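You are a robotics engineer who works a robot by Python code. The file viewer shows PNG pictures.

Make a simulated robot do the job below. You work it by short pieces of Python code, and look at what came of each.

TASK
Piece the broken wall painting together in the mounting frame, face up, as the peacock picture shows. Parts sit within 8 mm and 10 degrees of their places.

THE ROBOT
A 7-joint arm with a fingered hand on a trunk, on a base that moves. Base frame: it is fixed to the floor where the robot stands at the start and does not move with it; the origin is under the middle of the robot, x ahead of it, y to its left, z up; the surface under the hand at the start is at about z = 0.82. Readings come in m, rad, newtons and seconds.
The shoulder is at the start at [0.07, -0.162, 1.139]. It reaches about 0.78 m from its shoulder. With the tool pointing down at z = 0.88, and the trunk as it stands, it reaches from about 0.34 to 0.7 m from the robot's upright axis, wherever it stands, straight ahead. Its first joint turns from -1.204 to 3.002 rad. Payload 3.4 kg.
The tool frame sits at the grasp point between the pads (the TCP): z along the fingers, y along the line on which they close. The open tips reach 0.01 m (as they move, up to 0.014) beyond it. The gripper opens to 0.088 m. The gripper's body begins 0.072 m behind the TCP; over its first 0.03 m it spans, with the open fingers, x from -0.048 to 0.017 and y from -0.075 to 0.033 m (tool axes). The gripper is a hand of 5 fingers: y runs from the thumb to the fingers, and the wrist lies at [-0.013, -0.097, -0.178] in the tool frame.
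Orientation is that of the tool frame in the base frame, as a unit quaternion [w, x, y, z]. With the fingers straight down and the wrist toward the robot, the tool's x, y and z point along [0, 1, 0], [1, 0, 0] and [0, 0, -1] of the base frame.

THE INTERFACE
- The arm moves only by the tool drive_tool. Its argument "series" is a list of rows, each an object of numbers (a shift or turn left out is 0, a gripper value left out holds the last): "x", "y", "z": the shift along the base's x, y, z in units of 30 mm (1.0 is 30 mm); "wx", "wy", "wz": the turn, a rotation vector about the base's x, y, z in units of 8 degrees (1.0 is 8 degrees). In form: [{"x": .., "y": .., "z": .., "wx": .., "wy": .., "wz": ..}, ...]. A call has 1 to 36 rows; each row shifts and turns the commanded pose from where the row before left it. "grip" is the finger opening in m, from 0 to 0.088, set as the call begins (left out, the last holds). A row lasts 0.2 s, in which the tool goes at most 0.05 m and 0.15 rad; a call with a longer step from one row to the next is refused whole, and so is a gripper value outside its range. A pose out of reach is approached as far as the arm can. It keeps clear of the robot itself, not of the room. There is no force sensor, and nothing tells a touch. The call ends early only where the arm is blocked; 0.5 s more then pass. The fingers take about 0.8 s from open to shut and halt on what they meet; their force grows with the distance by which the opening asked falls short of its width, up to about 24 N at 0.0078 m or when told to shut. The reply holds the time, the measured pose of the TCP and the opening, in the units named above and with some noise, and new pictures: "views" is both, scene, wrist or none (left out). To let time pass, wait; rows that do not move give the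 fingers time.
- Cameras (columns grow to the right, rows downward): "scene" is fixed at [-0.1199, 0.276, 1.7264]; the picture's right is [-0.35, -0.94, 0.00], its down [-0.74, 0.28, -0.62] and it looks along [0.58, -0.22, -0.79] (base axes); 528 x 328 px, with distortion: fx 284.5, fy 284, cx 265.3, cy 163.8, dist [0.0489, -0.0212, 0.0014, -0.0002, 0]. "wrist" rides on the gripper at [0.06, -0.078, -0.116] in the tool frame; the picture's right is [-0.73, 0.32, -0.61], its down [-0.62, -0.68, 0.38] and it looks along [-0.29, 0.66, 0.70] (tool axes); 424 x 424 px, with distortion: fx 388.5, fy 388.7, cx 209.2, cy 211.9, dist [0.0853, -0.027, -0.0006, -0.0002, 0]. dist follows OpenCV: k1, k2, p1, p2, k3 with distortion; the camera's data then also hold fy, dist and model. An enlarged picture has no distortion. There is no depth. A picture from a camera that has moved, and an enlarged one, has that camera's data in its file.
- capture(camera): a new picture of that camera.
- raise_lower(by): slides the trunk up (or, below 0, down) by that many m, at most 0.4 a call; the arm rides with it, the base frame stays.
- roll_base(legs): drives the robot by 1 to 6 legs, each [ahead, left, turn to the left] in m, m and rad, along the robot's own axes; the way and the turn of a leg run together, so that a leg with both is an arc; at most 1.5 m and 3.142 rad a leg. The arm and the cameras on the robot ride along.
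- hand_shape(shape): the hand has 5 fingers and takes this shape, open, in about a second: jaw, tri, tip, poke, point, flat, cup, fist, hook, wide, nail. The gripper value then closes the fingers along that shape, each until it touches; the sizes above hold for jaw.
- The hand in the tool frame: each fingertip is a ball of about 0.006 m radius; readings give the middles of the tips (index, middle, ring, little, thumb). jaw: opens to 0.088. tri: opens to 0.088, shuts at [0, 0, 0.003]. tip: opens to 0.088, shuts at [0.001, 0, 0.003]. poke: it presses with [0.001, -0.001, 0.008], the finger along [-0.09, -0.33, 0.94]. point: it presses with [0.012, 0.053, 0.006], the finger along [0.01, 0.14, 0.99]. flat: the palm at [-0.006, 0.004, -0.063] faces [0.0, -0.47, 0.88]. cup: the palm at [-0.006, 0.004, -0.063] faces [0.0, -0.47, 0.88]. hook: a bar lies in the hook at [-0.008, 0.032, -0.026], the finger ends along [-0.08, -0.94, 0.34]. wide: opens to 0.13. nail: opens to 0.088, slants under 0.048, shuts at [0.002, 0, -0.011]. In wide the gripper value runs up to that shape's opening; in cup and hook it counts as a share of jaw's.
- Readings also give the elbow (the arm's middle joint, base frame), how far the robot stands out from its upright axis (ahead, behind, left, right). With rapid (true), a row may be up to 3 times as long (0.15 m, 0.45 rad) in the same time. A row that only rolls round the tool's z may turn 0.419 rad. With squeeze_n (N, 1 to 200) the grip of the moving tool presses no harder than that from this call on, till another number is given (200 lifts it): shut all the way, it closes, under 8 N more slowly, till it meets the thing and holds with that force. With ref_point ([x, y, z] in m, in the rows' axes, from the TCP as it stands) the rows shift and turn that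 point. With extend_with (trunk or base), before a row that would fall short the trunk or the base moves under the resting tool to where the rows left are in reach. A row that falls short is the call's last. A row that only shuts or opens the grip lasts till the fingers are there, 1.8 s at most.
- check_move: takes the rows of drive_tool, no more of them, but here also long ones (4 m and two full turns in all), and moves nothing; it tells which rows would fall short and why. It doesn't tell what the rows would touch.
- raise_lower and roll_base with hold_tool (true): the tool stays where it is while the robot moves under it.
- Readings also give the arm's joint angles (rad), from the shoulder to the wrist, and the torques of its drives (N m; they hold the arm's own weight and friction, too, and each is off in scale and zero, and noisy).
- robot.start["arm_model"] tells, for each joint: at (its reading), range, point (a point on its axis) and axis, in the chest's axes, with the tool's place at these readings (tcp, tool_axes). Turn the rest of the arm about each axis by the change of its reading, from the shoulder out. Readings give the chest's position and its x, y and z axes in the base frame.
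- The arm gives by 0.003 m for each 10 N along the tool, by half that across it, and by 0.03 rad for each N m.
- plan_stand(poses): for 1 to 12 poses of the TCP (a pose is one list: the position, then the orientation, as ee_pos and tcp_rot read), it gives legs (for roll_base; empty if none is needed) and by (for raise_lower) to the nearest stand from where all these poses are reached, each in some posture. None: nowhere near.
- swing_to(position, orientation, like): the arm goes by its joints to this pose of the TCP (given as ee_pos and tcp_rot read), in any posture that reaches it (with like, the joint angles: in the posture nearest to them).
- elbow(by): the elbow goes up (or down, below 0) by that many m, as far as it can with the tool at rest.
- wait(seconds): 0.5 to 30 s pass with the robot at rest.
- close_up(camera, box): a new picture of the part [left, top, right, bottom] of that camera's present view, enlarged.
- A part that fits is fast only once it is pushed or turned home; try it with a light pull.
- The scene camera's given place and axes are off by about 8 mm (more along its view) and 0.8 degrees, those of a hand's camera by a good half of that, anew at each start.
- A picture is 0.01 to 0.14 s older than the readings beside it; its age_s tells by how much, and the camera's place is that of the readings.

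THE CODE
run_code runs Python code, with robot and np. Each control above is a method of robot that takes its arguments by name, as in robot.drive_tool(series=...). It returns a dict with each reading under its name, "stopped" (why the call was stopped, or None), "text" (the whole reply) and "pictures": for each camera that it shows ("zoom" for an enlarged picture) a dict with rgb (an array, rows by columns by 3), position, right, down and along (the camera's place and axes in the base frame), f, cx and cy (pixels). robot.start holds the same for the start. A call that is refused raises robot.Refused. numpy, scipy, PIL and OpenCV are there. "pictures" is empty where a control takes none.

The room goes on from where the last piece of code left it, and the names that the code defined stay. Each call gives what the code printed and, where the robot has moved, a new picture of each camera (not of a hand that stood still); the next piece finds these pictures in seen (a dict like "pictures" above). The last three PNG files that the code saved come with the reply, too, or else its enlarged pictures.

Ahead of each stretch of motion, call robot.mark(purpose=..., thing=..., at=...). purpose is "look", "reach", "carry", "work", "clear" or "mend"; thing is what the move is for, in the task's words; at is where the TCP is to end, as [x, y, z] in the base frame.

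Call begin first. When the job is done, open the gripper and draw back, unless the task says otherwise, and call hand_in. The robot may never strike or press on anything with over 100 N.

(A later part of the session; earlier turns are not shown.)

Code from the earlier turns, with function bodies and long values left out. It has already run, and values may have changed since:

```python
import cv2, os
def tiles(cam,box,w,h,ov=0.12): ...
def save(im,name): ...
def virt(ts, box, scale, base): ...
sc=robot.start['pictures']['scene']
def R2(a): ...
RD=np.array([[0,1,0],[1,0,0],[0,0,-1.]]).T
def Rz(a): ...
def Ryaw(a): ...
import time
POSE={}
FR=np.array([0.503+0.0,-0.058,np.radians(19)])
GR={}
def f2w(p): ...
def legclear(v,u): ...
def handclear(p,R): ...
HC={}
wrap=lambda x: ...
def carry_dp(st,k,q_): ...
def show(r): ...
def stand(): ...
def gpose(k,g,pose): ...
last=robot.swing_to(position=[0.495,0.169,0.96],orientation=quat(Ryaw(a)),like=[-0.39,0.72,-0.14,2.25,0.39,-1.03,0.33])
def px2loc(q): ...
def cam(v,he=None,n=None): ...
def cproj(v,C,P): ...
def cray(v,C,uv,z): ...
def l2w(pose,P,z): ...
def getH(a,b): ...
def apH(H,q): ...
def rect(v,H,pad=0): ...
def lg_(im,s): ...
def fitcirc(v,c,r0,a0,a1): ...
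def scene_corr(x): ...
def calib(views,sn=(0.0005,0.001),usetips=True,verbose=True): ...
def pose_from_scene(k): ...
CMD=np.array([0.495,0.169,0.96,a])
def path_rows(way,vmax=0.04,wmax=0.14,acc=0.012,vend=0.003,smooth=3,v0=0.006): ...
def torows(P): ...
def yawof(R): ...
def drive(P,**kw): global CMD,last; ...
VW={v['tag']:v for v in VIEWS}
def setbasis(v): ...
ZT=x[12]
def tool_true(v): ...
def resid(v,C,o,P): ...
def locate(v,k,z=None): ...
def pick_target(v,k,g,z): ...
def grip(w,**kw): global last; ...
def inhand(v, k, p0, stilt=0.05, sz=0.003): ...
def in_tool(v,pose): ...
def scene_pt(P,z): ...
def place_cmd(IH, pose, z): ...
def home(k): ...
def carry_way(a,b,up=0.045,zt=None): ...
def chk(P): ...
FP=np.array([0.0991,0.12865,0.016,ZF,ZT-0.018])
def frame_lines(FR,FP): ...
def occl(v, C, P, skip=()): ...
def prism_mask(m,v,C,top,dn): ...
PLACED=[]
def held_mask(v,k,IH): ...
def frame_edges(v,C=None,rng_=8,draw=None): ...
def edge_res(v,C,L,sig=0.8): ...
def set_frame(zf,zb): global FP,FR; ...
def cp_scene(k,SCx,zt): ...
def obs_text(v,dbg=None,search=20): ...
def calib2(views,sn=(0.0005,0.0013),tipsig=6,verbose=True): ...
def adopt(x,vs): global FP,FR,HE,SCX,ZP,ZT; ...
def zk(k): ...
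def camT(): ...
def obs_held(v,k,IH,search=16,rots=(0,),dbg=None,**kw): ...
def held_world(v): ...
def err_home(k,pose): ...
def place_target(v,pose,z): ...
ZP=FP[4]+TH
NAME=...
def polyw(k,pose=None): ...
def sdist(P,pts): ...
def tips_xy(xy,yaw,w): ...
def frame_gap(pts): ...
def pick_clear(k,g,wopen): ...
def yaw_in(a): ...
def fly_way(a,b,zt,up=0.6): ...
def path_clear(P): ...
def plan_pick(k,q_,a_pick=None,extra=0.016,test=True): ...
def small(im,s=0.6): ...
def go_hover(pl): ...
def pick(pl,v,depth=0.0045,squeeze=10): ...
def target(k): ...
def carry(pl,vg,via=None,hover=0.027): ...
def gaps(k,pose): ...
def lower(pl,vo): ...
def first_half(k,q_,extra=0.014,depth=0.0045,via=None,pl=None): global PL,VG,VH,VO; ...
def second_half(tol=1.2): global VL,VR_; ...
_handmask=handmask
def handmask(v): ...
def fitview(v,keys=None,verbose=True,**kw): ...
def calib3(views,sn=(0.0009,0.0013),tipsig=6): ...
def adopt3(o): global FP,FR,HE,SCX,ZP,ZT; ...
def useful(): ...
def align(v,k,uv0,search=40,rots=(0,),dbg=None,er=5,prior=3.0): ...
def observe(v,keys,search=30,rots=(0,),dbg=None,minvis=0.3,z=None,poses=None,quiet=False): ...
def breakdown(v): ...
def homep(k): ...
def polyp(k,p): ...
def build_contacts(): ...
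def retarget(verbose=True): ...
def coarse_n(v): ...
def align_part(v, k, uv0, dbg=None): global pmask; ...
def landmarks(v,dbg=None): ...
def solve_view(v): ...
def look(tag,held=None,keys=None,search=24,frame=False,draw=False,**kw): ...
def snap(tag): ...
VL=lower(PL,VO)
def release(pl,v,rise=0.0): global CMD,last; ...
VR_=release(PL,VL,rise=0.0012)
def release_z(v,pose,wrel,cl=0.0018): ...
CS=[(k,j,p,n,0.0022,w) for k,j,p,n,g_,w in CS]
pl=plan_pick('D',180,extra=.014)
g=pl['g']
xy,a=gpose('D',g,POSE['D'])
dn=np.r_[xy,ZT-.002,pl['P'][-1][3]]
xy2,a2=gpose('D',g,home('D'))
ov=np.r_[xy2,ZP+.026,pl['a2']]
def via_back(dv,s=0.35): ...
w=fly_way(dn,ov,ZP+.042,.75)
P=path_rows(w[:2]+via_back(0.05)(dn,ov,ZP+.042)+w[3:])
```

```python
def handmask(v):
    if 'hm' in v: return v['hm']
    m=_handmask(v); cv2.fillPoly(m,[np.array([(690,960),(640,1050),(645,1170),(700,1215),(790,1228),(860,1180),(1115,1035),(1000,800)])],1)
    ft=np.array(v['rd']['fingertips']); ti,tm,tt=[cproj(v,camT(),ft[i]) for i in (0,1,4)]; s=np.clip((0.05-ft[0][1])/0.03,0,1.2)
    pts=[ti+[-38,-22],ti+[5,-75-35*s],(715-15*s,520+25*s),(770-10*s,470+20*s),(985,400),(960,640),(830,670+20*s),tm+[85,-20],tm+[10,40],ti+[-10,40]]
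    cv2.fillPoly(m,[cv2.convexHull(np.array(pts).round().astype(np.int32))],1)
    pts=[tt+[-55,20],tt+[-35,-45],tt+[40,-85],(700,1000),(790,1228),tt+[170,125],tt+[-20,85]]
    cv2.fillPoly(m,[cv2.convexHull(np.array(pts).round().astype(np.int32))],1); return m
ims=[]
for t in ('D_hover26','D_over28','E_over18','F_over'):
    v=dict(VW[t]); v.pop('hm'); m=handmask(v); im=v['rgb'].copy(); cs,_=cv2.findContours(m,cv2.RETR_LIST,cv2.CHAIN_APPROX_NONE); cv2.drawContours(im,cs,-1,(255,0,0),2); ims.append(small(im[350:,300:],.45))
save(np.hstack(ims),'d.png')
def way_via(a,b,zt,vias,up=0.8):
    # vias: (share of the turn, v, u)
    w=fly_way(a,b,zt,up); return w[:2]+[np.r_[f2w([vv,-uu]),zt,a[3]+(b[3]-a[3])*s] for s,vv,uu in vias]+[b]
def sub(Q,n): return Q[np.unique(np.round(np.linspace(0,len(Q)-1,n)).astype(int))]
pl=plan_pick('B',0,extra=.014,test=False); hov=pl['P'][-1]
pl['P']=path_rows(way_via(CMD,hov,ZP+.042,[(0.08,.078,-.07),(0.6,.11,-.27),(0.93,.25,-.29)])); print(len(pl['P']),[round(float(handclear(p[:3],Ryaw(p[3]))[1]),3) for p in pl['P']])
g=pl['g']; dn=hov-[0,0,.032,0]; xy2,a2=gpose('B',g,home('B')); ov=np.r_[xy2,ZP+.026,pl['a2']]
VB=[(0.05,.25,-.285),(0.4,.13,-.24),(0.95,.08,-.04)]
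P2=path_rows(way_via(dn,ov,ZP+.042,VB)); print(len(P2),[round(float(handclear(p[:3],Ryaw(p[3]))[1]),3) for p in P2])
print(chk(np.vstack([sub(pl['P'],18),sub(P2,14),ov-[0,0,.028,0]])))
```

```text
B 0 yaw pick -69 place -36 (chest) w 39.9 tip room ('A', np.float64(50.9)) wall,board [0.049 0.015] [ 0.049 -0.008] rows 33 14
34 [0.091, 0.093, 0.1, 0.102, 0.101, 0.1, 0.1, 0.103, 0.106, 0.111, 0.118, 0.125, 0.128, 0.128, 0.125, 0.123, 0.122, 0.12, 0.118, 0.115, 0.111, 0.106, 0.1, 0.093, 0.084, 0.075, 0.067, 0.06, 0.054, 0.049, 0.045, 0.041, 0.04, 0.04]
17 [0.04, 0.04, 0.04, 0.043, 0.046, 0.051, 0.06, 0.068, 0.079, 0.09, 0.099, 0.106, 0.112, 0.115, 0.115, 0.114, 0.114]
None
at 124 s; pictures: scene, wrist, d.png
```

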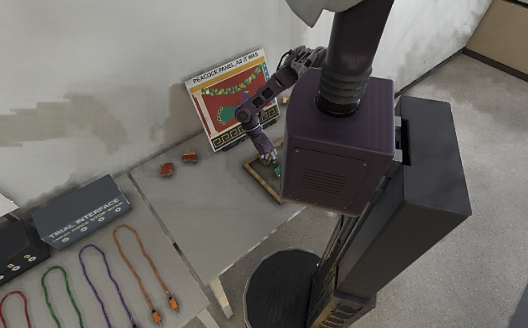

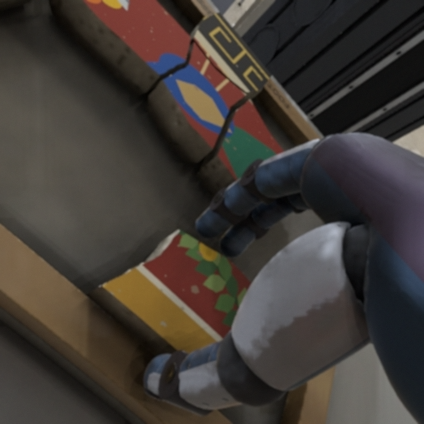

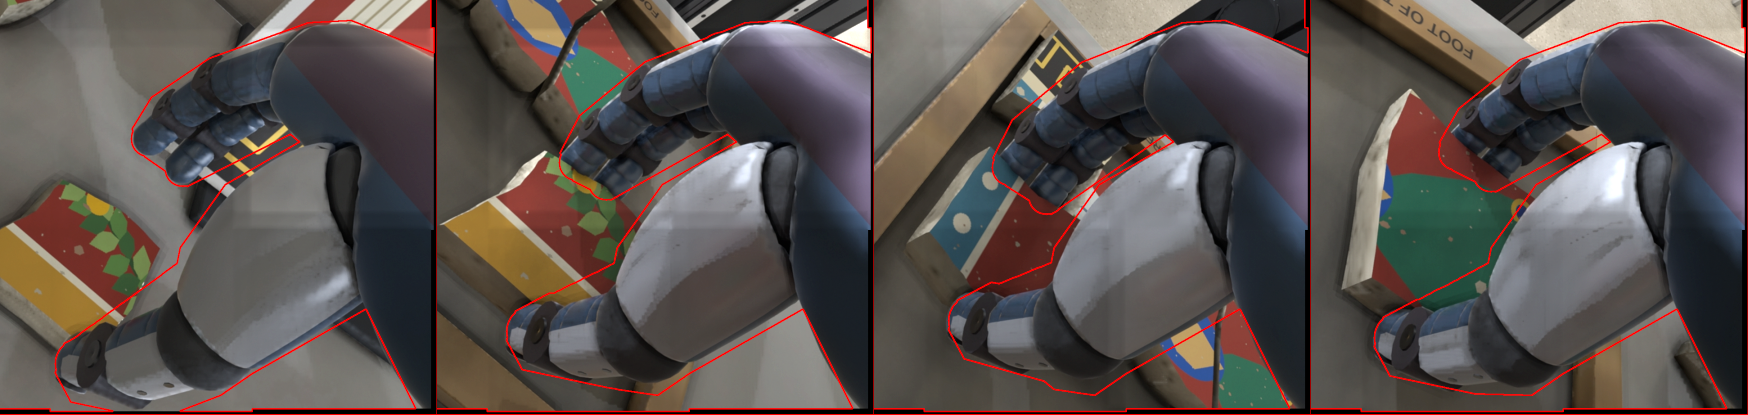

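```python
def via_list(vias): return lambda a,b,zt:[np.r_[f2w([vv,-uu]),zt,a[3]+(b[3]-a[3])*s] for s,vv,uu in vias]
def carry(pl,vg,via=None,hover=0.027):
    k=pl['k']; IH=vg['held'][1]; tg=place_cmd(IH,target(k),ZP+hover); tg[3]=pl['a2']+wrap(tg[3]-pl['a2']); zt=tg[2]+0.016
    way=fly_way(CMD,tg,zt,0.75)
    if via is not None: way=way[:2]+via(CMD,tg,zt)+[tg]
    P=path_rows(way); pc=path_clear(P); print('wall,board',pc); assert pc.min()>pl.get('minclear',0.012)
    res=chk(np.vstack([sub(P,30),tg-[0,0,hover,0]])); assert res is None,res
    robot.mark(purpose='carry',thing=NAME[k],at=(tg[:3]-[0,0,hover]).tolist())
    drive(P); assert last['stopped'] is None
    v=look(k+'_over',held=(k,IH),frame=True,rots=(-2,0,2),sz=0.0005,stilt=0.03); place_target(v,target(k),ZP); return v
retarget(False)
first_half('B',0,pl=pl,via=via_list(VB)); second_half(1.6)
```

```text
t 131.7 rows 33 stop None ee-cmd mm [-1.8  1.3 -0.9] dyaw -0.26 tilt [-0.16  0.02] grip 0.0551 q [0.569, 0.222, -0.442, 0.897, -0.243, -1.312, 1.552] h 1.3693
B_hover31 coarse [ 0.  -0.5 -0.5] B:0.35/0.76
B_hover31 n [-0.2   0.13 -0.27  0.08  0.22  0.09] sd [0.28 0.3  0.46] cost 8.3/17 [] []
moved vs map [ 0.01 -0.01 -0.63] cost 8.2
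step [  0.8  -0.6 -30.9   2.4]
t 133.2 rows 5 stop None ee-cmd mm [-1.3  2.  -1. ] dyaw -0.32 tilt [-0.18 -0.14] grip 0.0551 q [0.621, 0.175, -0.456, 0.661, -0.276, -1.152, 1.614] h 1.3693
t 134.7 stop None ee-cmd [-1.2  1.8 -0.9] grip 0.0351 [[0.0074, 0.0218, 0.0027], [-0.0069, 0.022, 0.0024], [0.0, -0.0275, 0.0033]]
held B 0.45 6.5 0.5 in hand t [-5.52 -4.33 -1.4 ] change mm [ 0.47 -1.39  0.1 ] deg [-0.14  0.09  0.1 ] sd [0.33 0.42 0.65] [0.48 0.41 0.29] cost 3.4
B_grip32 coarse [ 0.  -0.5  0. ] B:0.45/0.50
B_grip32 n [0. 0. 0. 0. 0. 0.] sd [1.1 1.1 1.1] cost 0.0/6 [] []
top z vs table pieces 0.2 tip depth [np.float64(4.1), np.float64(3.8), np.float64(4.7)]
wall,board [0.048 0.039]
t 138.4 rows 15 stop None ee-cmd mm [-1.5 -1.2  0.1] dyaw -0.60 tilt [0.04 0.25] grip 0.034 q [-0.801, 0.443, 0.274, 2.002, 0.033, -0.777, 0.852] h 1.3696
held B 0.59 8.1 0.51 in hand t [-5.42 -4.84 -1.13] change mm [ 0.1  -0.51  0.27] deg [ 0.09  1.1  -0.33] sd [0.28 0.31 0.48] [0.6  0.59 0.39] cost 6.7
B_over33 coarse [-1.  -0.5  0. ] B:0.59/0.51 D:0.66/0.98
B_over33 n [-1.19 -0.41  0.24 -0.26 -0.46  0.48] sd [0.24 0.2  0.34] cost 6.5/23 ['top_in', 'top_out', 'top_bot'] []
held now vs home [-2.55 -0.03 -0.21] z above seat 27.0 tilt [ 0.3 -1.4]
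held now vs home [-2.55 -0.03 -0.21] z above seat 27.0 tilt [ 0.3 -1.4]
release height 12.5 (D) gaps {'D': 1.9, 'fr': 1.8} step [  2.3   0.9 -14.4   3.9]
t 140.3 rows 4 stop None ee-cmd mm [-0.9 -0.4 -0.1] dyaw -0.41 tilt [0.04 0.25] grip 0.0344 q [-0.766, 0.438, 0.251, 1.936, 0.024, -0.731, 0.841] h 1.3695
held B 0.61 8.8 0.5 in hand t [-5.44 -4.77 -0.91] change mm [-0.02  0.06  0.22] deg [0.01 0.32 0.29] sd [0.27 0.3  0.46] [0.54 0.54 0.37] cost 4.9
B_low34 coarse [-0.5 -0.5 -0.5] B:0.61/0.50 D:0.75/0.98
B_low34 n [-1.15 -0.23  0.25 -0.6  -0.19  0.87] sd [0.26 0.21 0.35] cost 14.1/23 ['top_in', 'top_out', 'top_bot'] []
held now vs home [0.38 0.41 0.04] z above seat 12.2 tilt [ 0.4 -1.7]
gaps now {'D': 1.5, 'fr': 1.3}
t 141.6 stop None ee-cmd [-1.3 -0.3 -0.2] grip 0.0461 [[0.0083, 0.0291, 0.0031], [-0.0069, 0.0294, 0.0039], [-0.0006, -0.0303, 0.0032]]
held B 0.49 4.2 0.65 in hand t [-7.25 -2.9  12.26] change mm [-1.81  1.87  0.92] deg [-1.39 -0.41  0.15] sd [0.53 0.69 1.2 ] [0.94 0.45 0.25] cost 1.0
B_rel35 coarse [-0.5 -1.  -0.5] B:0.49/0.65 D:0.55/0.98
B_rel35 n [-0.78 -0.65 -0.35 -0.58  0.06  0.88] sd [0.21 0.2  0.27] cost 7.1/23 ['top_in', 'top_out', 'top_bot'] []
RESTS B err [ 1.5  -1.07 -0.09] z -1.6 tilt [-1.5 -0.4] cost 2.6 gaps {'D': 2.7, 'fr': 0.2}
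at 142 s; pictures: scene, wrist, v.png
```

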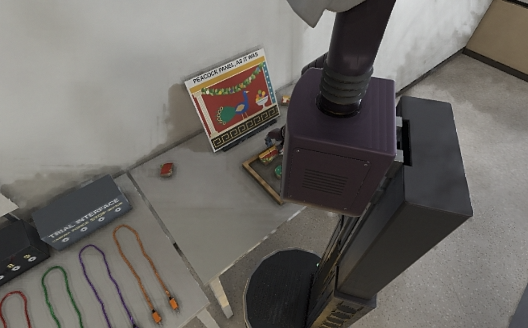

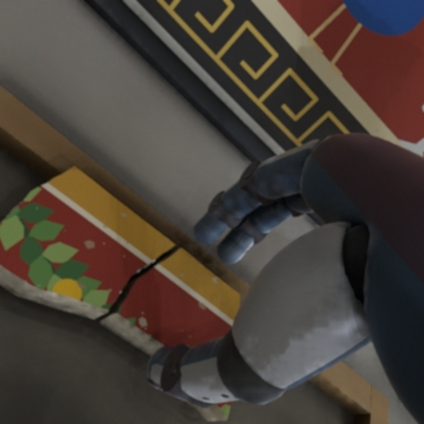

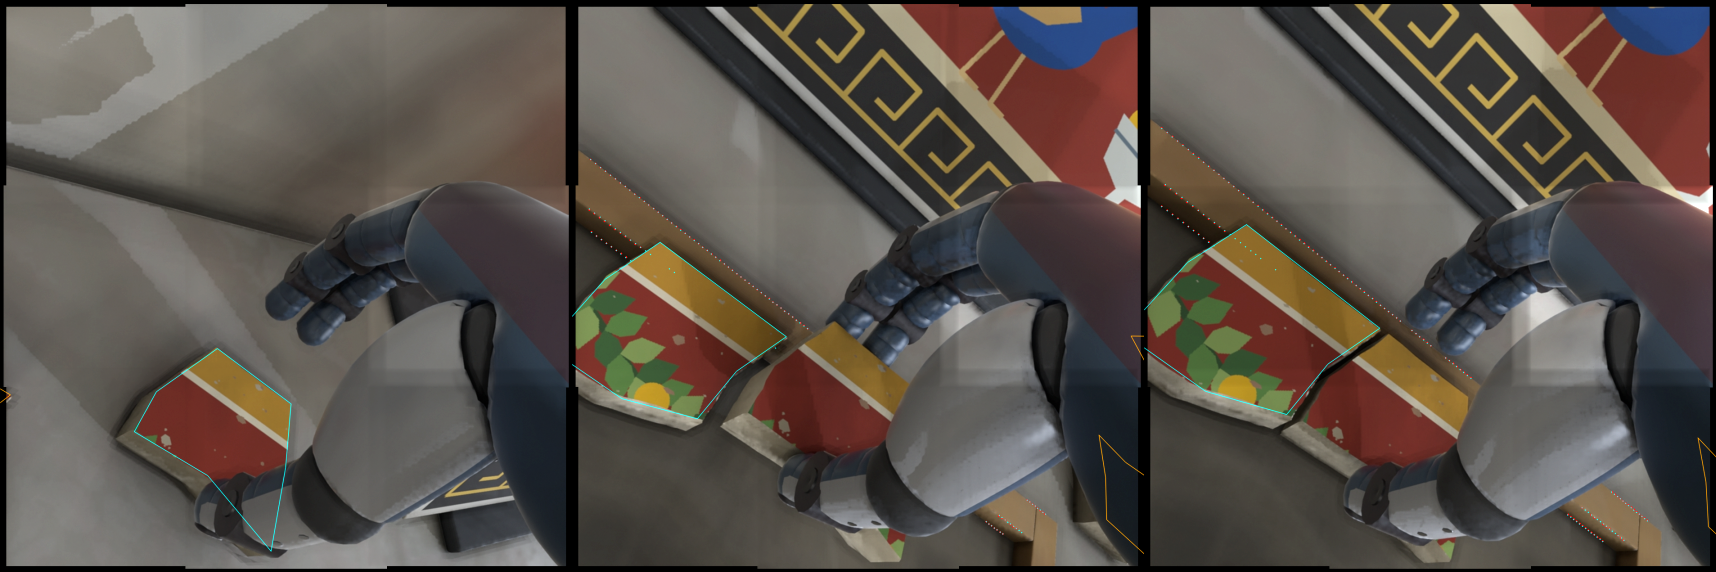

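```python
retarget()
pl=plan_pick('A',0,extra=.014,test=False); hov=pl['P'][-1].copy(); g=pl['g']; xy2,a2=gpose('A',g,home('A'))
VA=[(0.05,.26,-.37),(0.5,.11,-.25),(0.95,.035,-.07)]
for dz in (0.03,0.05,0.07):
    U=np.array([0,0,dz,0]); P=path_rows(way_via(CMD,hov+U,hov[2]+dz+0.005,[(0.08,.08,-.03),(0.5,.12,-.24),(0.95,.26,-.37)],up=0.6))
    P2=path_rows(way_via(hov-[0,0,.032,0],np.r_[xy2,ZP+.026,pl['a2']],ZP+.042,VA))
    print(dz,path_clear(P),path_clear(P2),chk(np.vstack([sub(P,14),sub(P2,14)+U,np.r_[xy2,ZP+dz,pl['a2']]])))
```

```text
{'K': [0.0, -0.1, 0.1], 'Q': [-0.2, -0.9, -0.6], 'J': [0.7, -0.3, -0.0], 'S': [0.0, 0.2, 0.1], 'A': [0.2, 0.4, -0.4], 'L': [0.6, 0.6, -0.2], 'R': [-0.3, 0.8, -0.2], 'T': [-0.0, 0.8, 0.8], 'P': [0.3, -0.3, 1.6], 'M': [0.0, -0.4, 0.2], 'N': [-0.2, 0.0, -0.5], 'O': [-0.5, -0.8, 0.4]}
A 0 yaw pick 28 place -27 (chest) w 37.7 tip room ('frame', np.float64(254.5)) wall,board [0.048 0.042] [0.048 0.07 ] rows 16 16
0.03 [0.048 0.087] [0.048 0.072] None
0.05 [0.048 0.093] [0.048 0.072] None
0.07 [0.048 0.099] [0.048 0.072] None
at 142 s; pictures: scene, wrist
```

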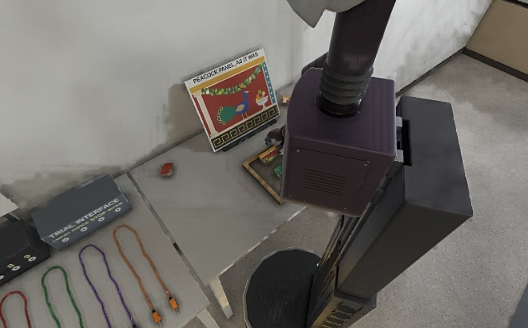

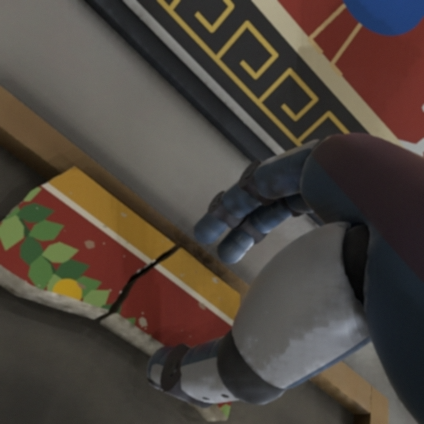

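```python
dz=0.05; U=np.array([0,0,dz,0]); P=path_rows(way_via(CMD,hov+U,hov[2]+dz+0.005,[(0.08,.08,-.03),(0.5,.12,-.24),(0.95,.26,-.37)],up=0.6))
robot.mark(purpose='reach',thing=NAME['A'],at=[*hov[:2].tolist(),float(ZT)])
drive(P,grip=float(pl['wopen'])); assert last['stopped'] is None
last=robot.raise_lower(by=-dz); show(last); CMD=CMD-U
PL=pl; VH=look('A_hover'); print(locate(VH,'A')[0]-POSE['A'])
VG=pick(PL,VH,0.0035); assert last['grip_width']>PL['g']['w']-0.008
VO=carry(PL,VG,via_list(VA)); save(np.hstack([small(VH['draw']),small(VO['draw'])]),'v.png')
```

```text
t 146.0 rows 17 stop None ee-cmd mm [-1.6  1.6 -0.7] dyaw -0.45 tilt [0.01 0.11] grip 0.0508 q [0.667, 0.405, -0.571, 0.958, 0.887, -0.833, -0.408] h 1.3683
{'stopped': None, 'time_s': 147.3, 'ee_pos': [0.6296, 0.4041, 0.8722], 'tcp_rot': [-0.001, 0.065, 0.998, 0.001], 'grip_width': 0.0508, 'joint angles': [0.668, 0.412, -0.585, 0.963, 0.894, -0.829, -0.4], 'robot x, y, heading': [0.1351, 0.0137, 0.957], 'chest position': [0.1357, 0.0172, 1.3203]}
A_hover36 coarse [-0.5 -0.5  0.5] A:0.39/0.79
A_hover36 n [-0.74 -0.16  0.64  0.04 -0.19  0.14] sd [0.25 0.25 0.34] cost 0.6/17 [] []
[ 0.      0.     -0.0009]
step [  1.7   0.4 -30.9   6.3]
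t 148.6 rows 5 stop None ee-cmd mm [-2.3  0.8  0.5] dyaw -0.35 tilt [-0.23  0.01] grip 0.0508 q [0.696, 0.347, -0.578, 0.761, 0.97, -0.737, -0.567] h 1.3204
t 150.2 stop None ee-cmd [-2.5  0.6  0.1] grip 0.0334 [[0.0076, 0.0216, 0.0028], [-0.0066, 0.0214, 0.003], [0.0003, -0.0246, 0.0023]]
held A 0.43 3.3 0.57 in hand t [-1.59 -1.49 -0.77] change mm [-0.1  -0.76 -0.27] deg [-0.16 -0.38 -0.78] sd [0.31 0.39 0.61] [0.42 0.42 0.2 ] cost 0.9
A_grip37 coarse [0. 0. 0.] A:0.43/0.57
A_grip37 n [0. 0. 0. 0. 0. 0.] sd [1.1 1.1 1.1] cost 0.0/6 [] []
top z vs table pieces -0.1 tip depth [np.float64(3.6), np.float64(3.8), np.float64(3.1)]
wall,board [0.046 0.071]
t 154.7 rows 16 stop None ee-cmd mm [-1.9  1.4  0.6] dyaw -0.35 tilt [-0.26  0.02] grip 0.0335 q [-0.942, 0.534, 0.157, 2.304, -0.084, -0.915, 0.969] h 1.3204
held A 0.6 3.9 0.58 in hand t [-1.2  -1.98 -0.57] change mm [ 0.4  -0.49  0.2 ] deg [-0.55  1.11  0.8 ] sd [0.25 0.31 0.47] [0.57 0.61 0.26] cost 1.1
A_over38 coarse [-1.   0.5  0. ] A:0.60/0.58 D:0.49/0.13 F:0.49/0.49
A_over38 n [-0.99  0.23  0.25 -0.69  0.07  0.4 ] sd [0.19 0.12 0.21] cost 15.4/38 ['top_in', 'top_out', 'top_bot', 'left_in', 'left_out'] []
held now vs home [-1.72  1.93 -1.51] z above seat 27.3 tilt [-0. -1.]
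at 155 s; pictures: scene, wrist, v.png
```

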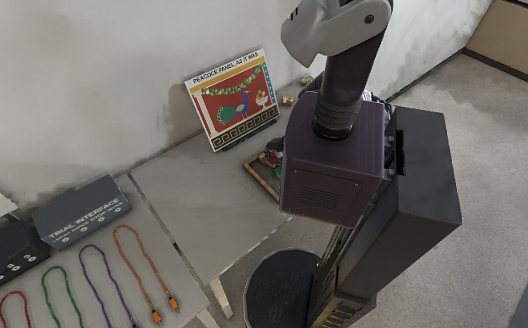

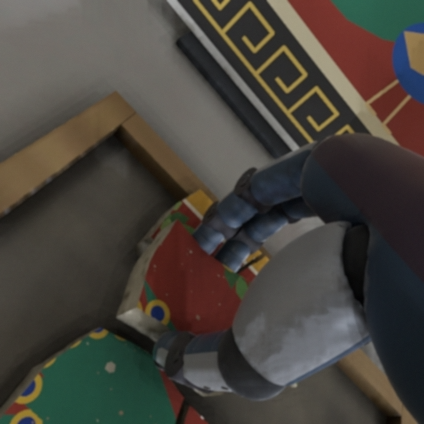

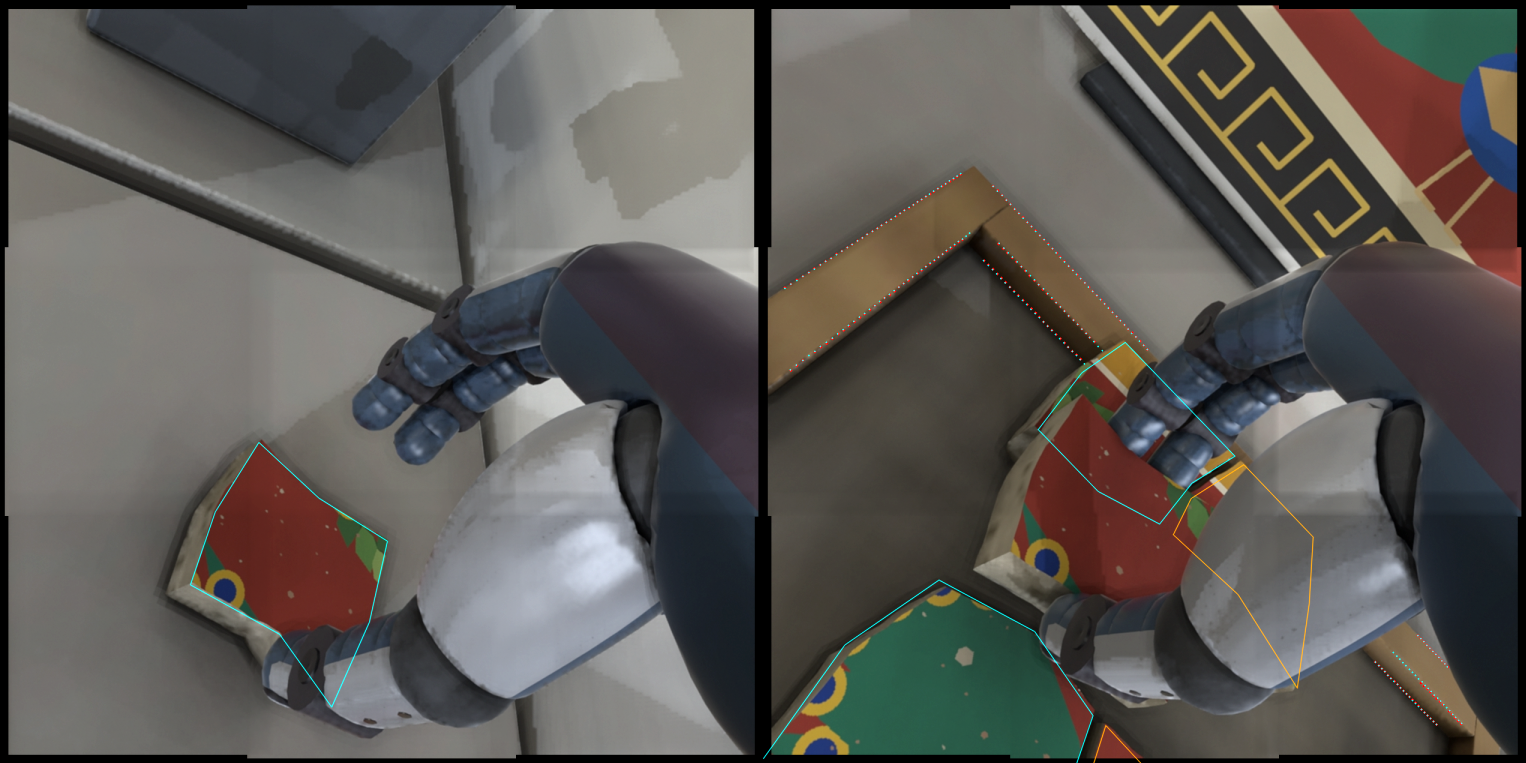

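```python
def lower(pl,vo):
    k=pl['k']; pose=target(k); pl['wrel']=float(max(vo['rd']['grip_width']+0.008,pl['g']['w']+0.004)); z,why=release_z(vo,pose,pl['wrel']); pl['z']=z
    tgt=place_target(vo,pose,z); d=tgt-CMD; print('release height %.1f (%s)'%((z-ZP)*1e3,why),'gaps',gaps(k,pose),'step',(d*1e3).round(1)); assert abs(d[:2]).max()<0.008 and abs(d[3])<0.15
    mid=np.r_[tgt[:2],CMD[2]-0.004,tgt[3]]
    robot.mark(purpose='carry',thing=NAME[k],at=tgt[:3].tolist())
    drive(path_rows([CMD,mid,tgt],acc=0.003,v0=0.004,vend=0.002,vmax=0.02,smooth=1)); assert last['stopped'] is None
    v=look(k+'_low',held=vo['held'],frame=True,search=12,sz=0.0005,stilt=0.015); place_target(v,pose,z); print('gaps now',gaps(k,held_world(v)[0])); return v
second_half(1.6); save(VR_['draw'],'v.png')
```

```text
held now vs home [-1.72  1.93 -1.51] z above seat 27.3 tilt [-0. -1.]
release height 12.0 (D) gaps {'F': 1.6, 'H': 4.2, 'D': 2.1, 'B': 5.6} step [  2.2  -0.8 -15.3  19.6]
t 155.9 rows 4 stop None ee-cmd mm [-1.5  0.2  0.4] dyaw -0.39 tilt [-0.26  0.02] grip 0.0331 q [-0.923, 0.529, 0.138, 2.241, -0.094, -0.857, 0.96] h 1.3204
held A 0.61 4.0 0.58 in hand t [-1.34 -1.86 -0.36] change mm [-0.14  0.12  0.21] deg [-0.54  0.41 -0.04] sd [0.24 0.3  0.46] [0.49 0.52 0.26] cost 2.0
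A_low39 coarse [-1.5  1.  -0.5] A:0.61/0.58 D:0.55/0.17 F:0.56/0.43
A_low39 n [-1.83  0.62 -0.06 -0.3   0.49  0.18] sd [0.19 0.12 0.2 ] cost 17.8/38 ['top_in', 'top_out', 'top_bot', 'left_in', 'left_out'] []
held now vs home [-0.37  0.45 -0.44] z above seat 11.4 tilt [-0.3 -1.6]
gaps now {'F': 1.1, 'H': 3.9, 'D': 2.6, 'B': 6.1}
t 157.3 stop None ee-cmd [-1.5  0.4  0.8] grip 0.0416 [[0.007, 0.0278, 0.0031], [-0.0069, 0.0254, 0.0032], [0.0006, -0.0288, 0.0022]]
held A 0.56 1.9 0.79 in hand t [ 1.76 -1.85 12.36] change mm [3.1  0.01 1.34] deg [-0.91 -0.16 -0.99] sd [0.41 0.56 0.96] [0.62 0.54 0.2 ] cost 0.8
A_rel40 coarse [-1.   1.5 -0.5] A:0.56/0.79 D:0.94/0.29 F:0.54/0.41
A_rel40 n [-1.59  0.79  0.07  0.78  1.7   0.03] sd [0.2  0.12 0.23] cost 15.7/38 ['top_in', 'top_out', 'top_bot', 'left_in', 'left_out'] []
RESTS A err [-1.24  4.04  0.45] z -1.1 tilt [-0.6 -0.4] cost 1.9 gaps {'F': 0.9, 'H': 6.5, 'D': 2.5}
at 157 s; pictures: scene, wrist, v.png
```

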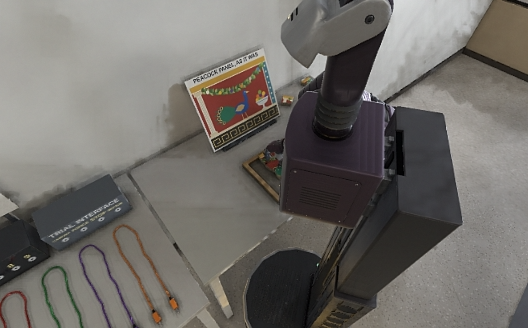

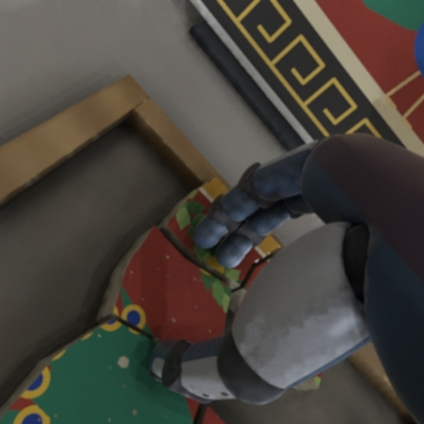

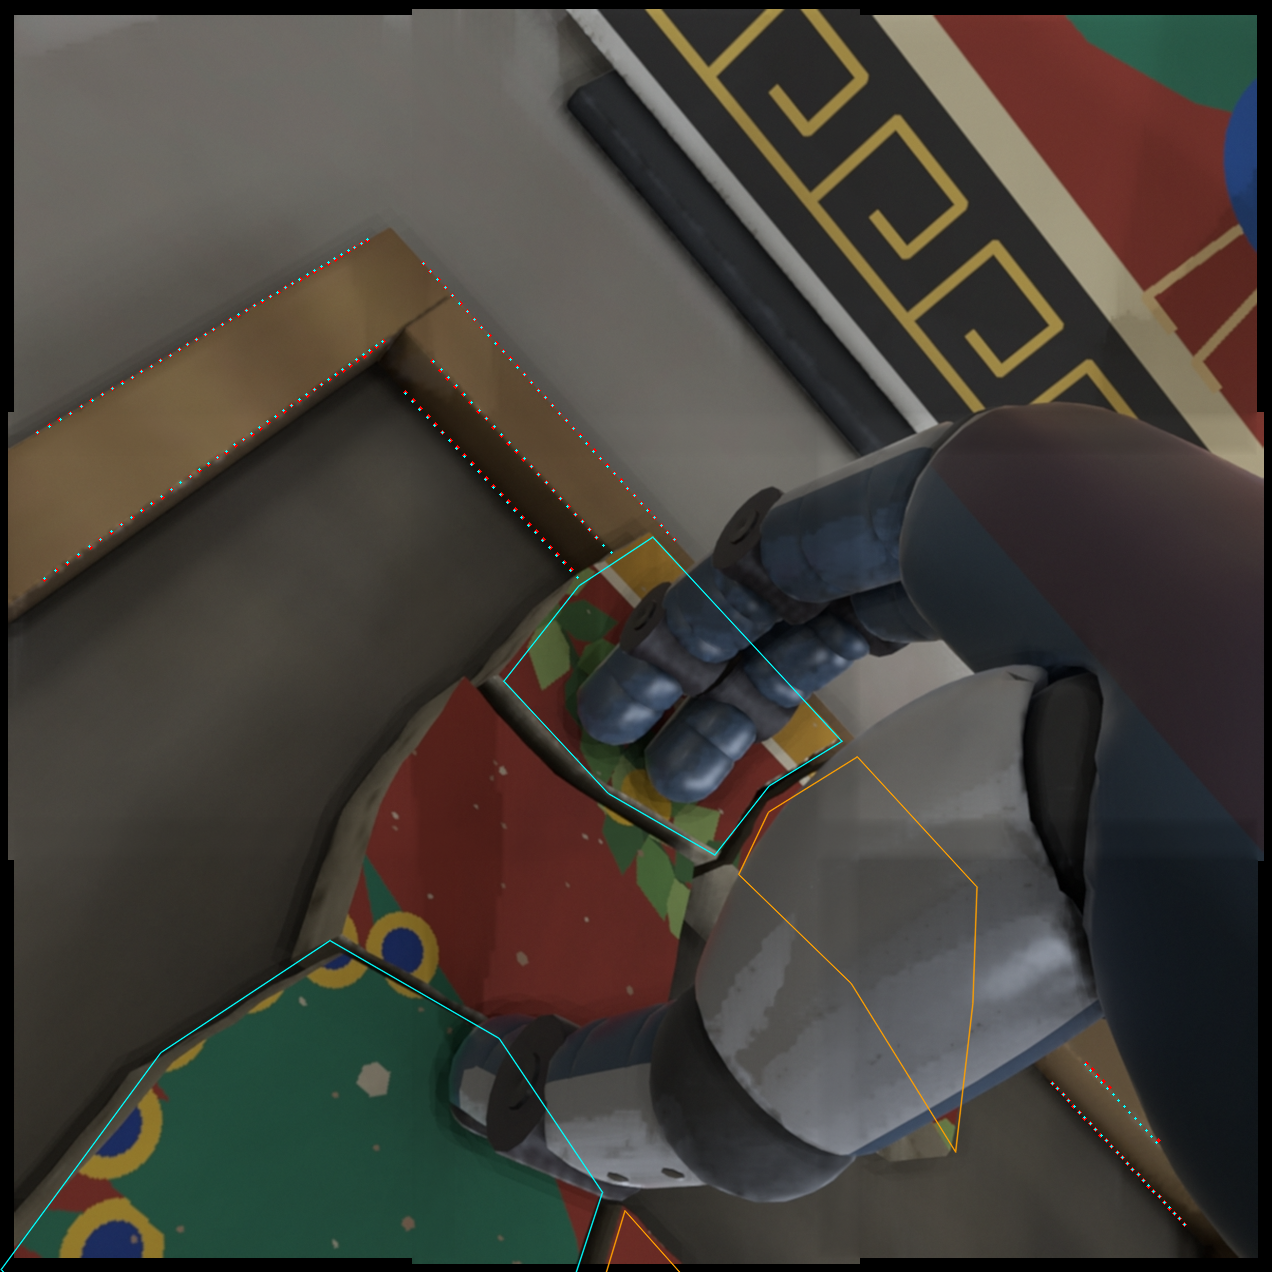

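```python
st=stand(); tochest=lambda p:(np.asarray(p)[:2]-st[:2])@R2(st[2])
def bearing(v,uv):
    C=cam(v); d=np.array([(uv[0]-v['cx'])/v['f'],(uv[1]-v['cy'])/v['f'],1])@C[0].T; return C[1],d/np.linalg.norm(d)
def tri(obs):
    A=np.zeros((3,3)); b=np.zeros(3)
    for t,uv in obs: p,d=bearing(VW[t],uv); M=np.eye(3)-np.outer(d,d); A+=M; b+=M@p
    X=np.linalg.solve(A,b); return X,[round(float(np.linalg.norm(np.cross(X-bearing(VW[t],uv)[0],bearing(VW[t],uv)[1]))),4) for t,uv in obs]
for a_ in ((630,370),(503,480),(798,218)):
    X,e=tri([('C_over23',a_),('G_rel10',(1005,197))]); print(tochest(X).round(3),X[2].round(3),e)
for a_ in ((630,370),(503,480)):
    X,e=tri([('C_over23',a_),('F_over',(507,85))]); print('F',tochest(X).round(3),X[2].round(3),e)
for t,uvs in (('F_over',[(360,130),(480,215),(560,270),(610,308),(625,325),(700,380),(775,432)]),('C_over23',[(405,460),(520,550),(560,580),(620,625)]),('I_low14',[(683,570)])):
    for uv in uvs:
        p,d=bearing(VW[t],uv); pc=tochest(p); dc=d[:2]@R2(st[2]); print(t,uv,'from',pc.round(3),'y at x=0,-.1,-.2',[round(pc[1]+(xx-pc[0])*dc[1]/dc[0],3) for xx in (0,-.1,-.2)])
V=virt(tiles('scene',[230,80,494,328],132,82),[230,80,494,328],4,sc); save((V['rgb']*1.5).clip(0,255).astype(np.uint8),'r.png')
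```

```text
[ 0.022 -0.298] 0.909 [0.0078, 0.0078]
[ 0.053 -0.338] 0.926 [0.0091, 0.0091]
[-0.108 -0.135] 0.841 [0.0018, 0.0018]
F [-0.121 -0.117] 0.741 [0.0001, 0.0001]
F [ 0.018 -0.263] 0.856 [0.0137, 0.0137]
F_over (360, 130) from [ 0.175 -0.391] y at x=0,-.1,-.2 [np.float64(-0.254), np.float64(-0.175), np.float64(-0.097)]
F_over (480, 215) from [ 0.175 -0.391] y at x=0,-.1,-.2 [np.float64(-0.211), np.float64(-0.108), np.float64(-0.005)]
F_over (560, 270) from [ 0.175 -0.391] y at x=0,-.1,-.2 [np.float64(-0.174), np.float64(-0.05), np.float64(0.074)]
F_over (610, 308) from [ 0.175 -0.391] y at x=0,-.1,-.2 [np.float64(-0.145), np.float64(-0.004), np.float64(0.137)]
F_over (625, 325) from [ 0.175 -0.391] y at x=0,-.1,-.2 [np.float64(-0.133), np.float64(0.015), np.float64(0.162)]
F_over (700, 380) from [ 0.175 -0.391] y at x=0,-.1,-.2 [np.float64(-0.075), np.float64(0.106), np.float64(0.287)]
F_over (775, 432) from [ 0.175 -0.391] y at x=0,-.1,-.2 [np.float64(0.002), np.float64(0.228), np.float64(0.453)]
C_over23 (405, 460) from [ 0.112 -0.393] y at x=0,-.1,-.2 [np.float64(-0.285), np.float64(-0.187), np.float64(-0.09)]
C_over23 (520, 550) from [ 0.112 -0.393] y at x=0,-.1,-.2 [np.float64(-0.239), np.float64(-0.101), np.float64(0.037)]
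C_over23 (560, 580) from [ 0.112 -0.393] y at x=0,-.1,-.2 [np.float64(-0.218), np.float64(-0.062), np.float64(0.094)]
C_over23 (620, 625) from [ 0.112 -0.393] y at x=0,-.1,-.2 [np.float64(-0.181), np.float64(0.01), np.float64(0.2)]
I_low14 (683, 570) from [ 0.069 -0.461] y at x=0,-.1,-.2 [np.float64(-0.362), np.float64(-0.219), np.float64(-0.076)]
at 157 s; pictures: r.png
```

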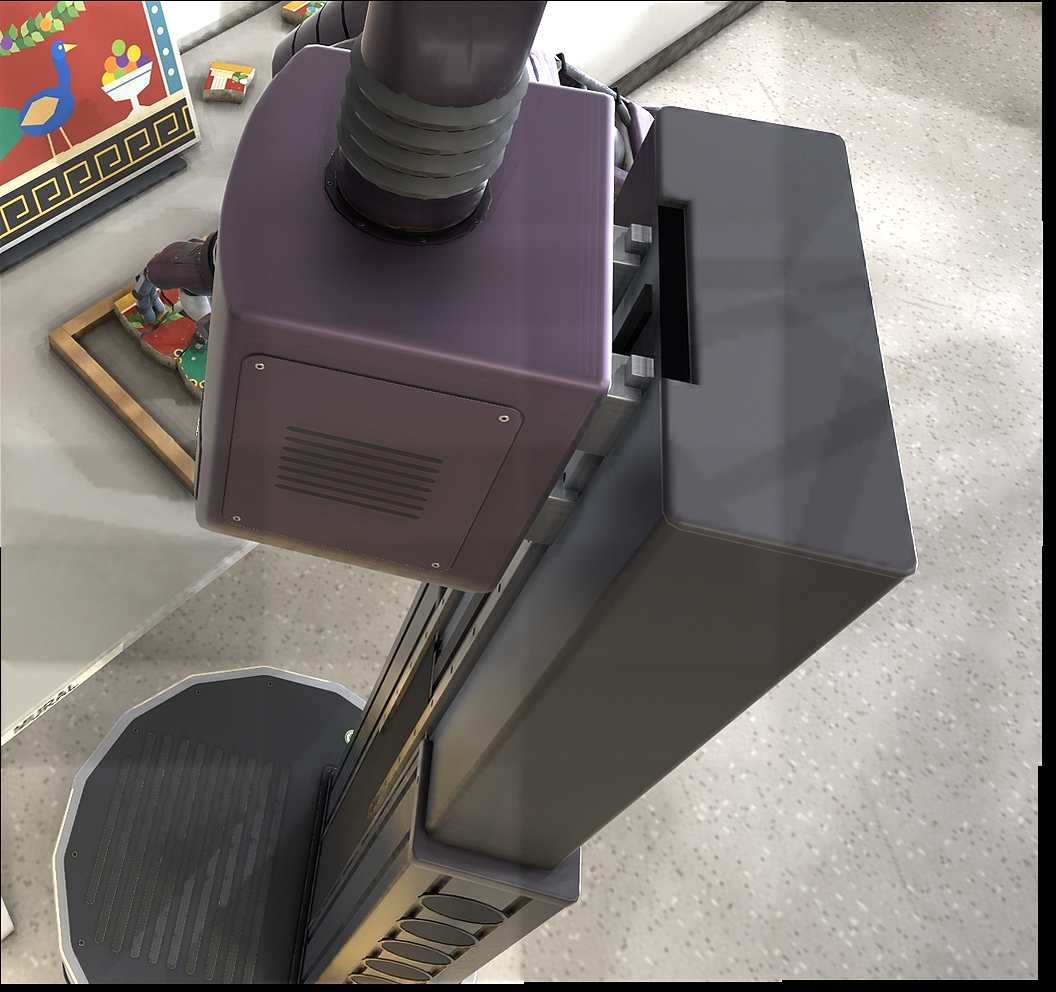

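```python
o=calib3(useful()); adopt3(o); retarget()
RK='QSMNOTKPLRJ'
for k in RK:
    HC[k]={q_:min(handclear(np.r_[POSE[k][:2],0.842],Ryaw(POSE[k][2]+g['psi']))) for q_,g in GR[k].items()}
    print(k,{q_:(round(float(HC[k][q_]),3),pick_clear(k,g,g['w']+.014)) for q_,g in GR[k].items()})
for vv,uu,hd,h in ((-.25,.09,45,1.37),(-.25,.09,40,1.37),(-.25,.11,48,1.35)):
    s_=[*f2w([vv,-uu]),np.radians(hd),h]; print(np.round(s_,3),'leg',round(legclear(vv,uu),3))
    print('   ',' '.join(k+':'+','.join(f'{q_}={carry_dp(s_,k,q_)[0]:.2f}' for q_ in GR[k] if HC[k][q_]>-0.003 and carry_dp(s_,k,q_)[0]>.08) for k in RK))
```

```text
cost 629.876591421962 1179
he [ 2.077  -3.1301 -5.2664  5.5546  3.4011  7.3739] sd [0.392  0.2882 0.4928 0.621  0.475  0.6367]
sc [-4.3061 -1.2688 -1.5848 -5.5835  0.6818 -8.2897]
zt 0.8429317152918422 0.0006631888037798631 zp 0.8550053073618806 fr [ 0.4944 -0.0499  0.3359] fp [0.0984 0.1279 0.0157 0.844  0.8335]
start [1.  0.3 0.5] c65; raised [0.1 0.2 0.7] c49; F_high [-0.3  0.1 -0.1] c41; F_hover [ 0.3  0.4 -0.1] c35; F_down [-0.   1.2 -0.4] c26; F_over [-0.  -0.4  1.2] c8; F_rel [-0.2 -0.2 -0.6] c7; H_hover1 [ 0.   0.5 -1.5] c9; H_grip2 [-0.6 -0.6 -0.4] c27; H_over3 [-0.5 -0.5  1.1] c3; H_rel5 [0.2 1.  0.4] c4; G_hover6 [ 0.6 -0.6 -0.3] c4; G_grip7 [-0.  -0.2 -0.2] c1; G_over8 [-1.2 -0.6  0. ] c31; G_rel10 [0.6 0.4 0.3] c15; I_hover11 [0.6 0.4 0.2] c1; I_over13 [ 0.   1.1 -0.1] c2; I_rel15 [-0.1 -0.7  0.7] c5; E_hover16 [-0.2 -0.3 -0.2] c3; E_over18 [-0.2 -0.7  0.3] c49; E_rel20 [ 0.2 -0.2  0.3] c46; C_hover21 [-0.3 -0.7 -0.2] c14; C_grip22 [ 0.4 -1.   0.1] c17; C_over23 [ 2.5  0.8 -0.1] c17; C_rel25 [0.7 0.3 0.3] c12; D_hover26 [ 0.7  0.2 -0. ] c23; D_grip27 [0.3 0.6 0.3] c8; D_over28 [-0.9 -0.3 -0.5] c11; D_rel30 [-0.6 -0.4  0.3] c25; B_hover31 [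 0.2  0.2 -0.2] c8; B_over33 [-0.8  0.1  0.4] c6; B_rel35 [-0.2 -0.1 -0.3] c8; A_hover36 [-0.5  0.1  0.6] c1; A_over38 [-0.4  0.3  0.3] c10; A_rel40 [-1.   0.8  0.2] c11
{'F': [-0.53, 1.68, 1.0], 'H': [-0.38, 0.09, 0.48], 'G': [-0.62, -0.43, 0.54], 'I': [-0.94, 1.53, -0.16], 'E': [1.39, 1.27, 0.42], 'C': [-0.07, -1.38, -0.66], 'D': [1.06, 0.33, 0.32], 'B': [1.75, -0.57, -0.07], 'A': [-1.13, 3.95, 0.49]}
{'K': [-0.2, 0.2, 0.2], 'Q': [-0.1, -0.6, -0.4], 'J': [0.7, -0.2, 0.1], 'S': [-0.7, 2.0, 0.6], 'L': [1.0, 2.9, 1.1], 'R': [-0.2, 2.0, -0.2], 'T': [-0.3, 0.8, 0.6], 'P': [0.3, -0.3, 1.5], 'M': [-0.1, -0.3, 0.2], 'N': [-0.3, 0.1, -0.4], 'O': [-0.6, -0.8, 0.4]}
Q {0: (0.169, ('frame', np.float64(20.4))), 90: (0.14, ('S', np.float64(27.2))), 180: (0.155, ('frame', np.float64(16.7))), -90: (0.111, ('S', np.float64(25.5)))}
S {0: (0.245, ('R', np.float64(12.2))), 90: (0.194, ('Q', np.float64(23.5))), 180: (0.225, ('R', np.float64(11.3))), -90: (0.232, ('Q', np.float64(21.6)))}
M {0: (0.051, ('N', np.float64(11.0))), 90: (0.006, ('Q', np.float64(36.8))), 180: (0.034, ('N', np.float64(11.2))), -90: (0.034, ('Q', np.float64(38.0)))}
N {0: (0.08, ('M', np.float64(10.8))), 90: (0.045, ('P', np.float64(10.3))), 180: (0.03, ('M', np.float64(10.7))), -90: (0.092, ('P', np.float64(11.5)))}
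O {0: (0.227, ('T', np.float64(75.0))), 90: (0.202, ('P', np.float64(40.9))), 180: (0.142, ('T', np.float64(73.7))), -90: (0.163, ('P', np.float64(39.9)))}
T {0: (0.317, ('O', np.float64(71.0))), 90: (0.298, ('R', np.float64(50.9))), 180: (0.282, ('R', np.float64(65.1))), -90: (0.256, ('R', np.float64(50.8)))}
K {0: (-0.031, ('L', np.float64(54.7))), 90: (0.039, ('L', np.float64(47.4))), 180: (-0.035, ('L', np.float64(67.8))), -90: (-0.034, ('L', np.float64(43.2)))}
P {0: (0.1, ('Q', np.float64(37.2))), 90: (0.161, ('Q', np.float64(30.4))), 180: (0.143, ('Q', np.float64(33.7))), -90: (0.157, ('Q', np.float64(27.7)))}
L {0: (-0.007, ('N', np.float64(33.8))), 90: (0.051, ('K', np.float64(39.8))), 180: (0.085, ('J', np.float64(35.3))), -90: (0.082, ('K', np.float64(32.9)))}
R {0: (0.238, ('S', np.float64(10.6))), 90: (0.196, ('P', np.float64(29.5))), 180: (0.211, ('S', np.float64(12.7))), -90: (0.234, ('P', np.float64(27.5)))}
J {0: (0.003, ('L', np.float64(51.0))), 90: (-0.019, ('L', np.float64(45.1))), 180: (-0.087, ('L', np.float64(45.9))), -90: (-0.026, ('L', np.float64(48.5)))}
[ 0.288 -0.217  0.785  1.37 ] leg 0.088
    Q:90=0.44,180=0.45 S:0=0.09,90=0.57 M:90=0.34 N:0=0.35,90=0.20 O:90=0.41 T:90=0.34,180=0.36 K:90=0.76 P:90=0.26,180=0.41,-90=0.10 L:90=0.13,180=0.57,-90=0.12 R:0=0.24,90=0.51 J:
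[ 0.288 -0.217  0.698  1.37 ] leg 0.088
    Q:90=0.45,180=0.43 S:90=0.48 M:90=0.32 N:0=0.32,90=0.19 O:90=0.43 T:90=0.26,180=0.26 K:90=0.79 P:90=0.25,180=0.36,-90=0.09 L:90=0.12,180=0.54,-90=0.10 R:0=0.32,90=0.53 J:
[ 0.295 -0.236  0.838  1.35 ] leg 0.069
    Q:90=0.35,180=0.47,-90=0.08 S:90=0.49 M:90=0.36,180=0.09 N:0=0.22,90=0.26 O:90=0.34,180=0.15 T:90=0.27,180=0.36 K:90=0.68 P:90=0.15,180=0.38,-90=0.10 L:180=0.58,-90=0.10 R:0=0.23,90=0.42 J:0=0.37
at 157 s; pictures: none, as the robot has not moved
```

```python
want={'S':[0,180],'M':[0],'N':[0,90],'O':[0,90,180],'T':[0,90,180],'K':[90],'P':[90,180],'Q':[0,180],'R':[90],'L':[90,180],'J':[0]}
res=[]; t0=time.time()
for vv in (-.25,-.28,-.32,-.37):
  for uu in (-.06,-.02,.02,.06,.10,.14):
    if legclear(vv,uu)<0.035: continue
    for hd in (20,30,40,50):
      for h in (1.35,1.39,1.43):
        s_=[*f2w([vv,-uu]),np.radians(hd),h]; m={k:max((carry_dp(s_,k,q_)[0],q_) for q_ in qs) for k,qs in want.items()}; res.append(((vv,uu,hd,h),m))
print(time.time()-t0)
for grp in ('SMNOTKPQRLJ','SMNOTKPQRL','SMNOTPQR','SMNOT','SM','KLJPQR','KLJ'):
    res.sort(key=lambda r:-min(r[1][k][0] for k in grp))
    for r_ in res[:2]: print(grp,r_[0],' '.join(f'{k}{q_}={m:.2f}' for k,(m,q_) in r_[1].items()))
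```

```text
21.77560830116272
SMNOTKPQRLJ (-0.25, -0.06, 20, 1.35) S0=0.34 M0=0.25 N90=-1.00 O0=0.28 T90=0.41 K90=0.27 P90=0.38 Q180=0.31 R90=0.30 L180=0.42 J0=-1.00
SMNOTKPQRLJ (-0.25, -0.06, 20, 1.39) S0=0.50 M0=-1.00 N90=-1.00 O0=0.45 T90=0.45 K90=-1.00 P90=0.50 Q180=0.32 R90=0.30 L180=0.44 J0=-1.00
SMNOTKPQRL (-0.25, -0.02, 30, 1.35) S0=0.29 M0=0.33 N0=0.26 O0=0.26 T90=0.26 K90=0.61 P90=0.36 Q180=0.40 R90=0.43 L180=0.47 J0=-1.00
SMNOTKPQRL (-0.25, -0.02, 20, 1.35) S0=0.31 M0=0.34 N0=0.31 O0=0.24 T90=0.39 K90=0.47 P90=0.33 Q180=0.35 R90=0.34 L180=0.40 J0=-1.00
SMNOTPQR (-0.25, -0.02, 30, 1.35) S0=0.29 M0=0.33 N0=0.26 O0=0.26 T90=0.26 K90=0.61 P90=0.36 Q180=0.40 R90=0.43 L180=0.47 J0=-1.00
SMNOTPQR (-0.25, -0.02, 20, 1.35) S0=0.31 M0=0.34 N0=0.31 O0=0.24 T90=0.39 K90=0.47 P90=0.33 Q180=0.35 R90=0.34 L180=0.40 J0=-1.00
SMNOT (-0.25, -0.02, 30, 1.35) S0=0.29 M0=0.33 N0=0.26 O0=0.26 T90=0.26 K90=0.61 P90=0.36 Q180=0.40 R90=0.43 L180=0.47 J0=-1.00
SMNOT (-0.25, -0.02, 20, 1.35) S0=0.31 M0=0.34 N0=0.31 O0=0.24 T90=0.39 K90=0.47 P90=0.33 Q180=0.35 R90=0.34 L180=0.40 J0=-1.00
SM (-0.25, -0.02, 20, 1.35) S0=0.31 M0=0.34 N0=0.31 O0=0.24 T90=0.39 K90=0.47 P90=0.33 Q180=0.35 R90=0.34 L180=0.40 J0=-1.00
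SM (-0.25, -0.02, 30, 1.35) S0=0.29 M0=0.33 N0=0.26 O0=0.26 T90=0.26 K90=0.61 P90=0.36 Q180=0.40 R90=0.43 L180=0.47 J0=-1.00
KLJPQR (-0.25, 0.14, 50, 1.39) S180=0.06 M0=-1.00 N90=0.25 O90=0.45 T90=0.43 K90=0.78 P180=0.44 Q180=0.49 R90=0.58 L180=0.60 J0=0.42
KLJPQR (-0.25, 0.14, 40, 1.39) S0=0.09 M0=-1.00 N90=0.21 O90=0.54 T90=0.44 K90=0.60 P180=0.40 Q180=0.42 R90=0.56 L180=0.53 J0=0.40
KLJ (-0.25, 0.14, 50, 1.39) S180=0.06 M0=-1.00 N90=0.25 O90=0.45 T90=0.43 K90=0.78 P180=0.44 Q180=0.49 R90=0.58 L180=0.60 J0=0.42
KLJ (-0.25, 0.14, 40, 1.39) S0=0.09 M0=-1.00 N90=0.21 O90=0.54 T90=0.44 K90=0.60 P180=0.40 Q180=0.42 R90=0.56 L180=0.53 J0=0.40
at 157 s; pictures: none, as the robot has not moved
```

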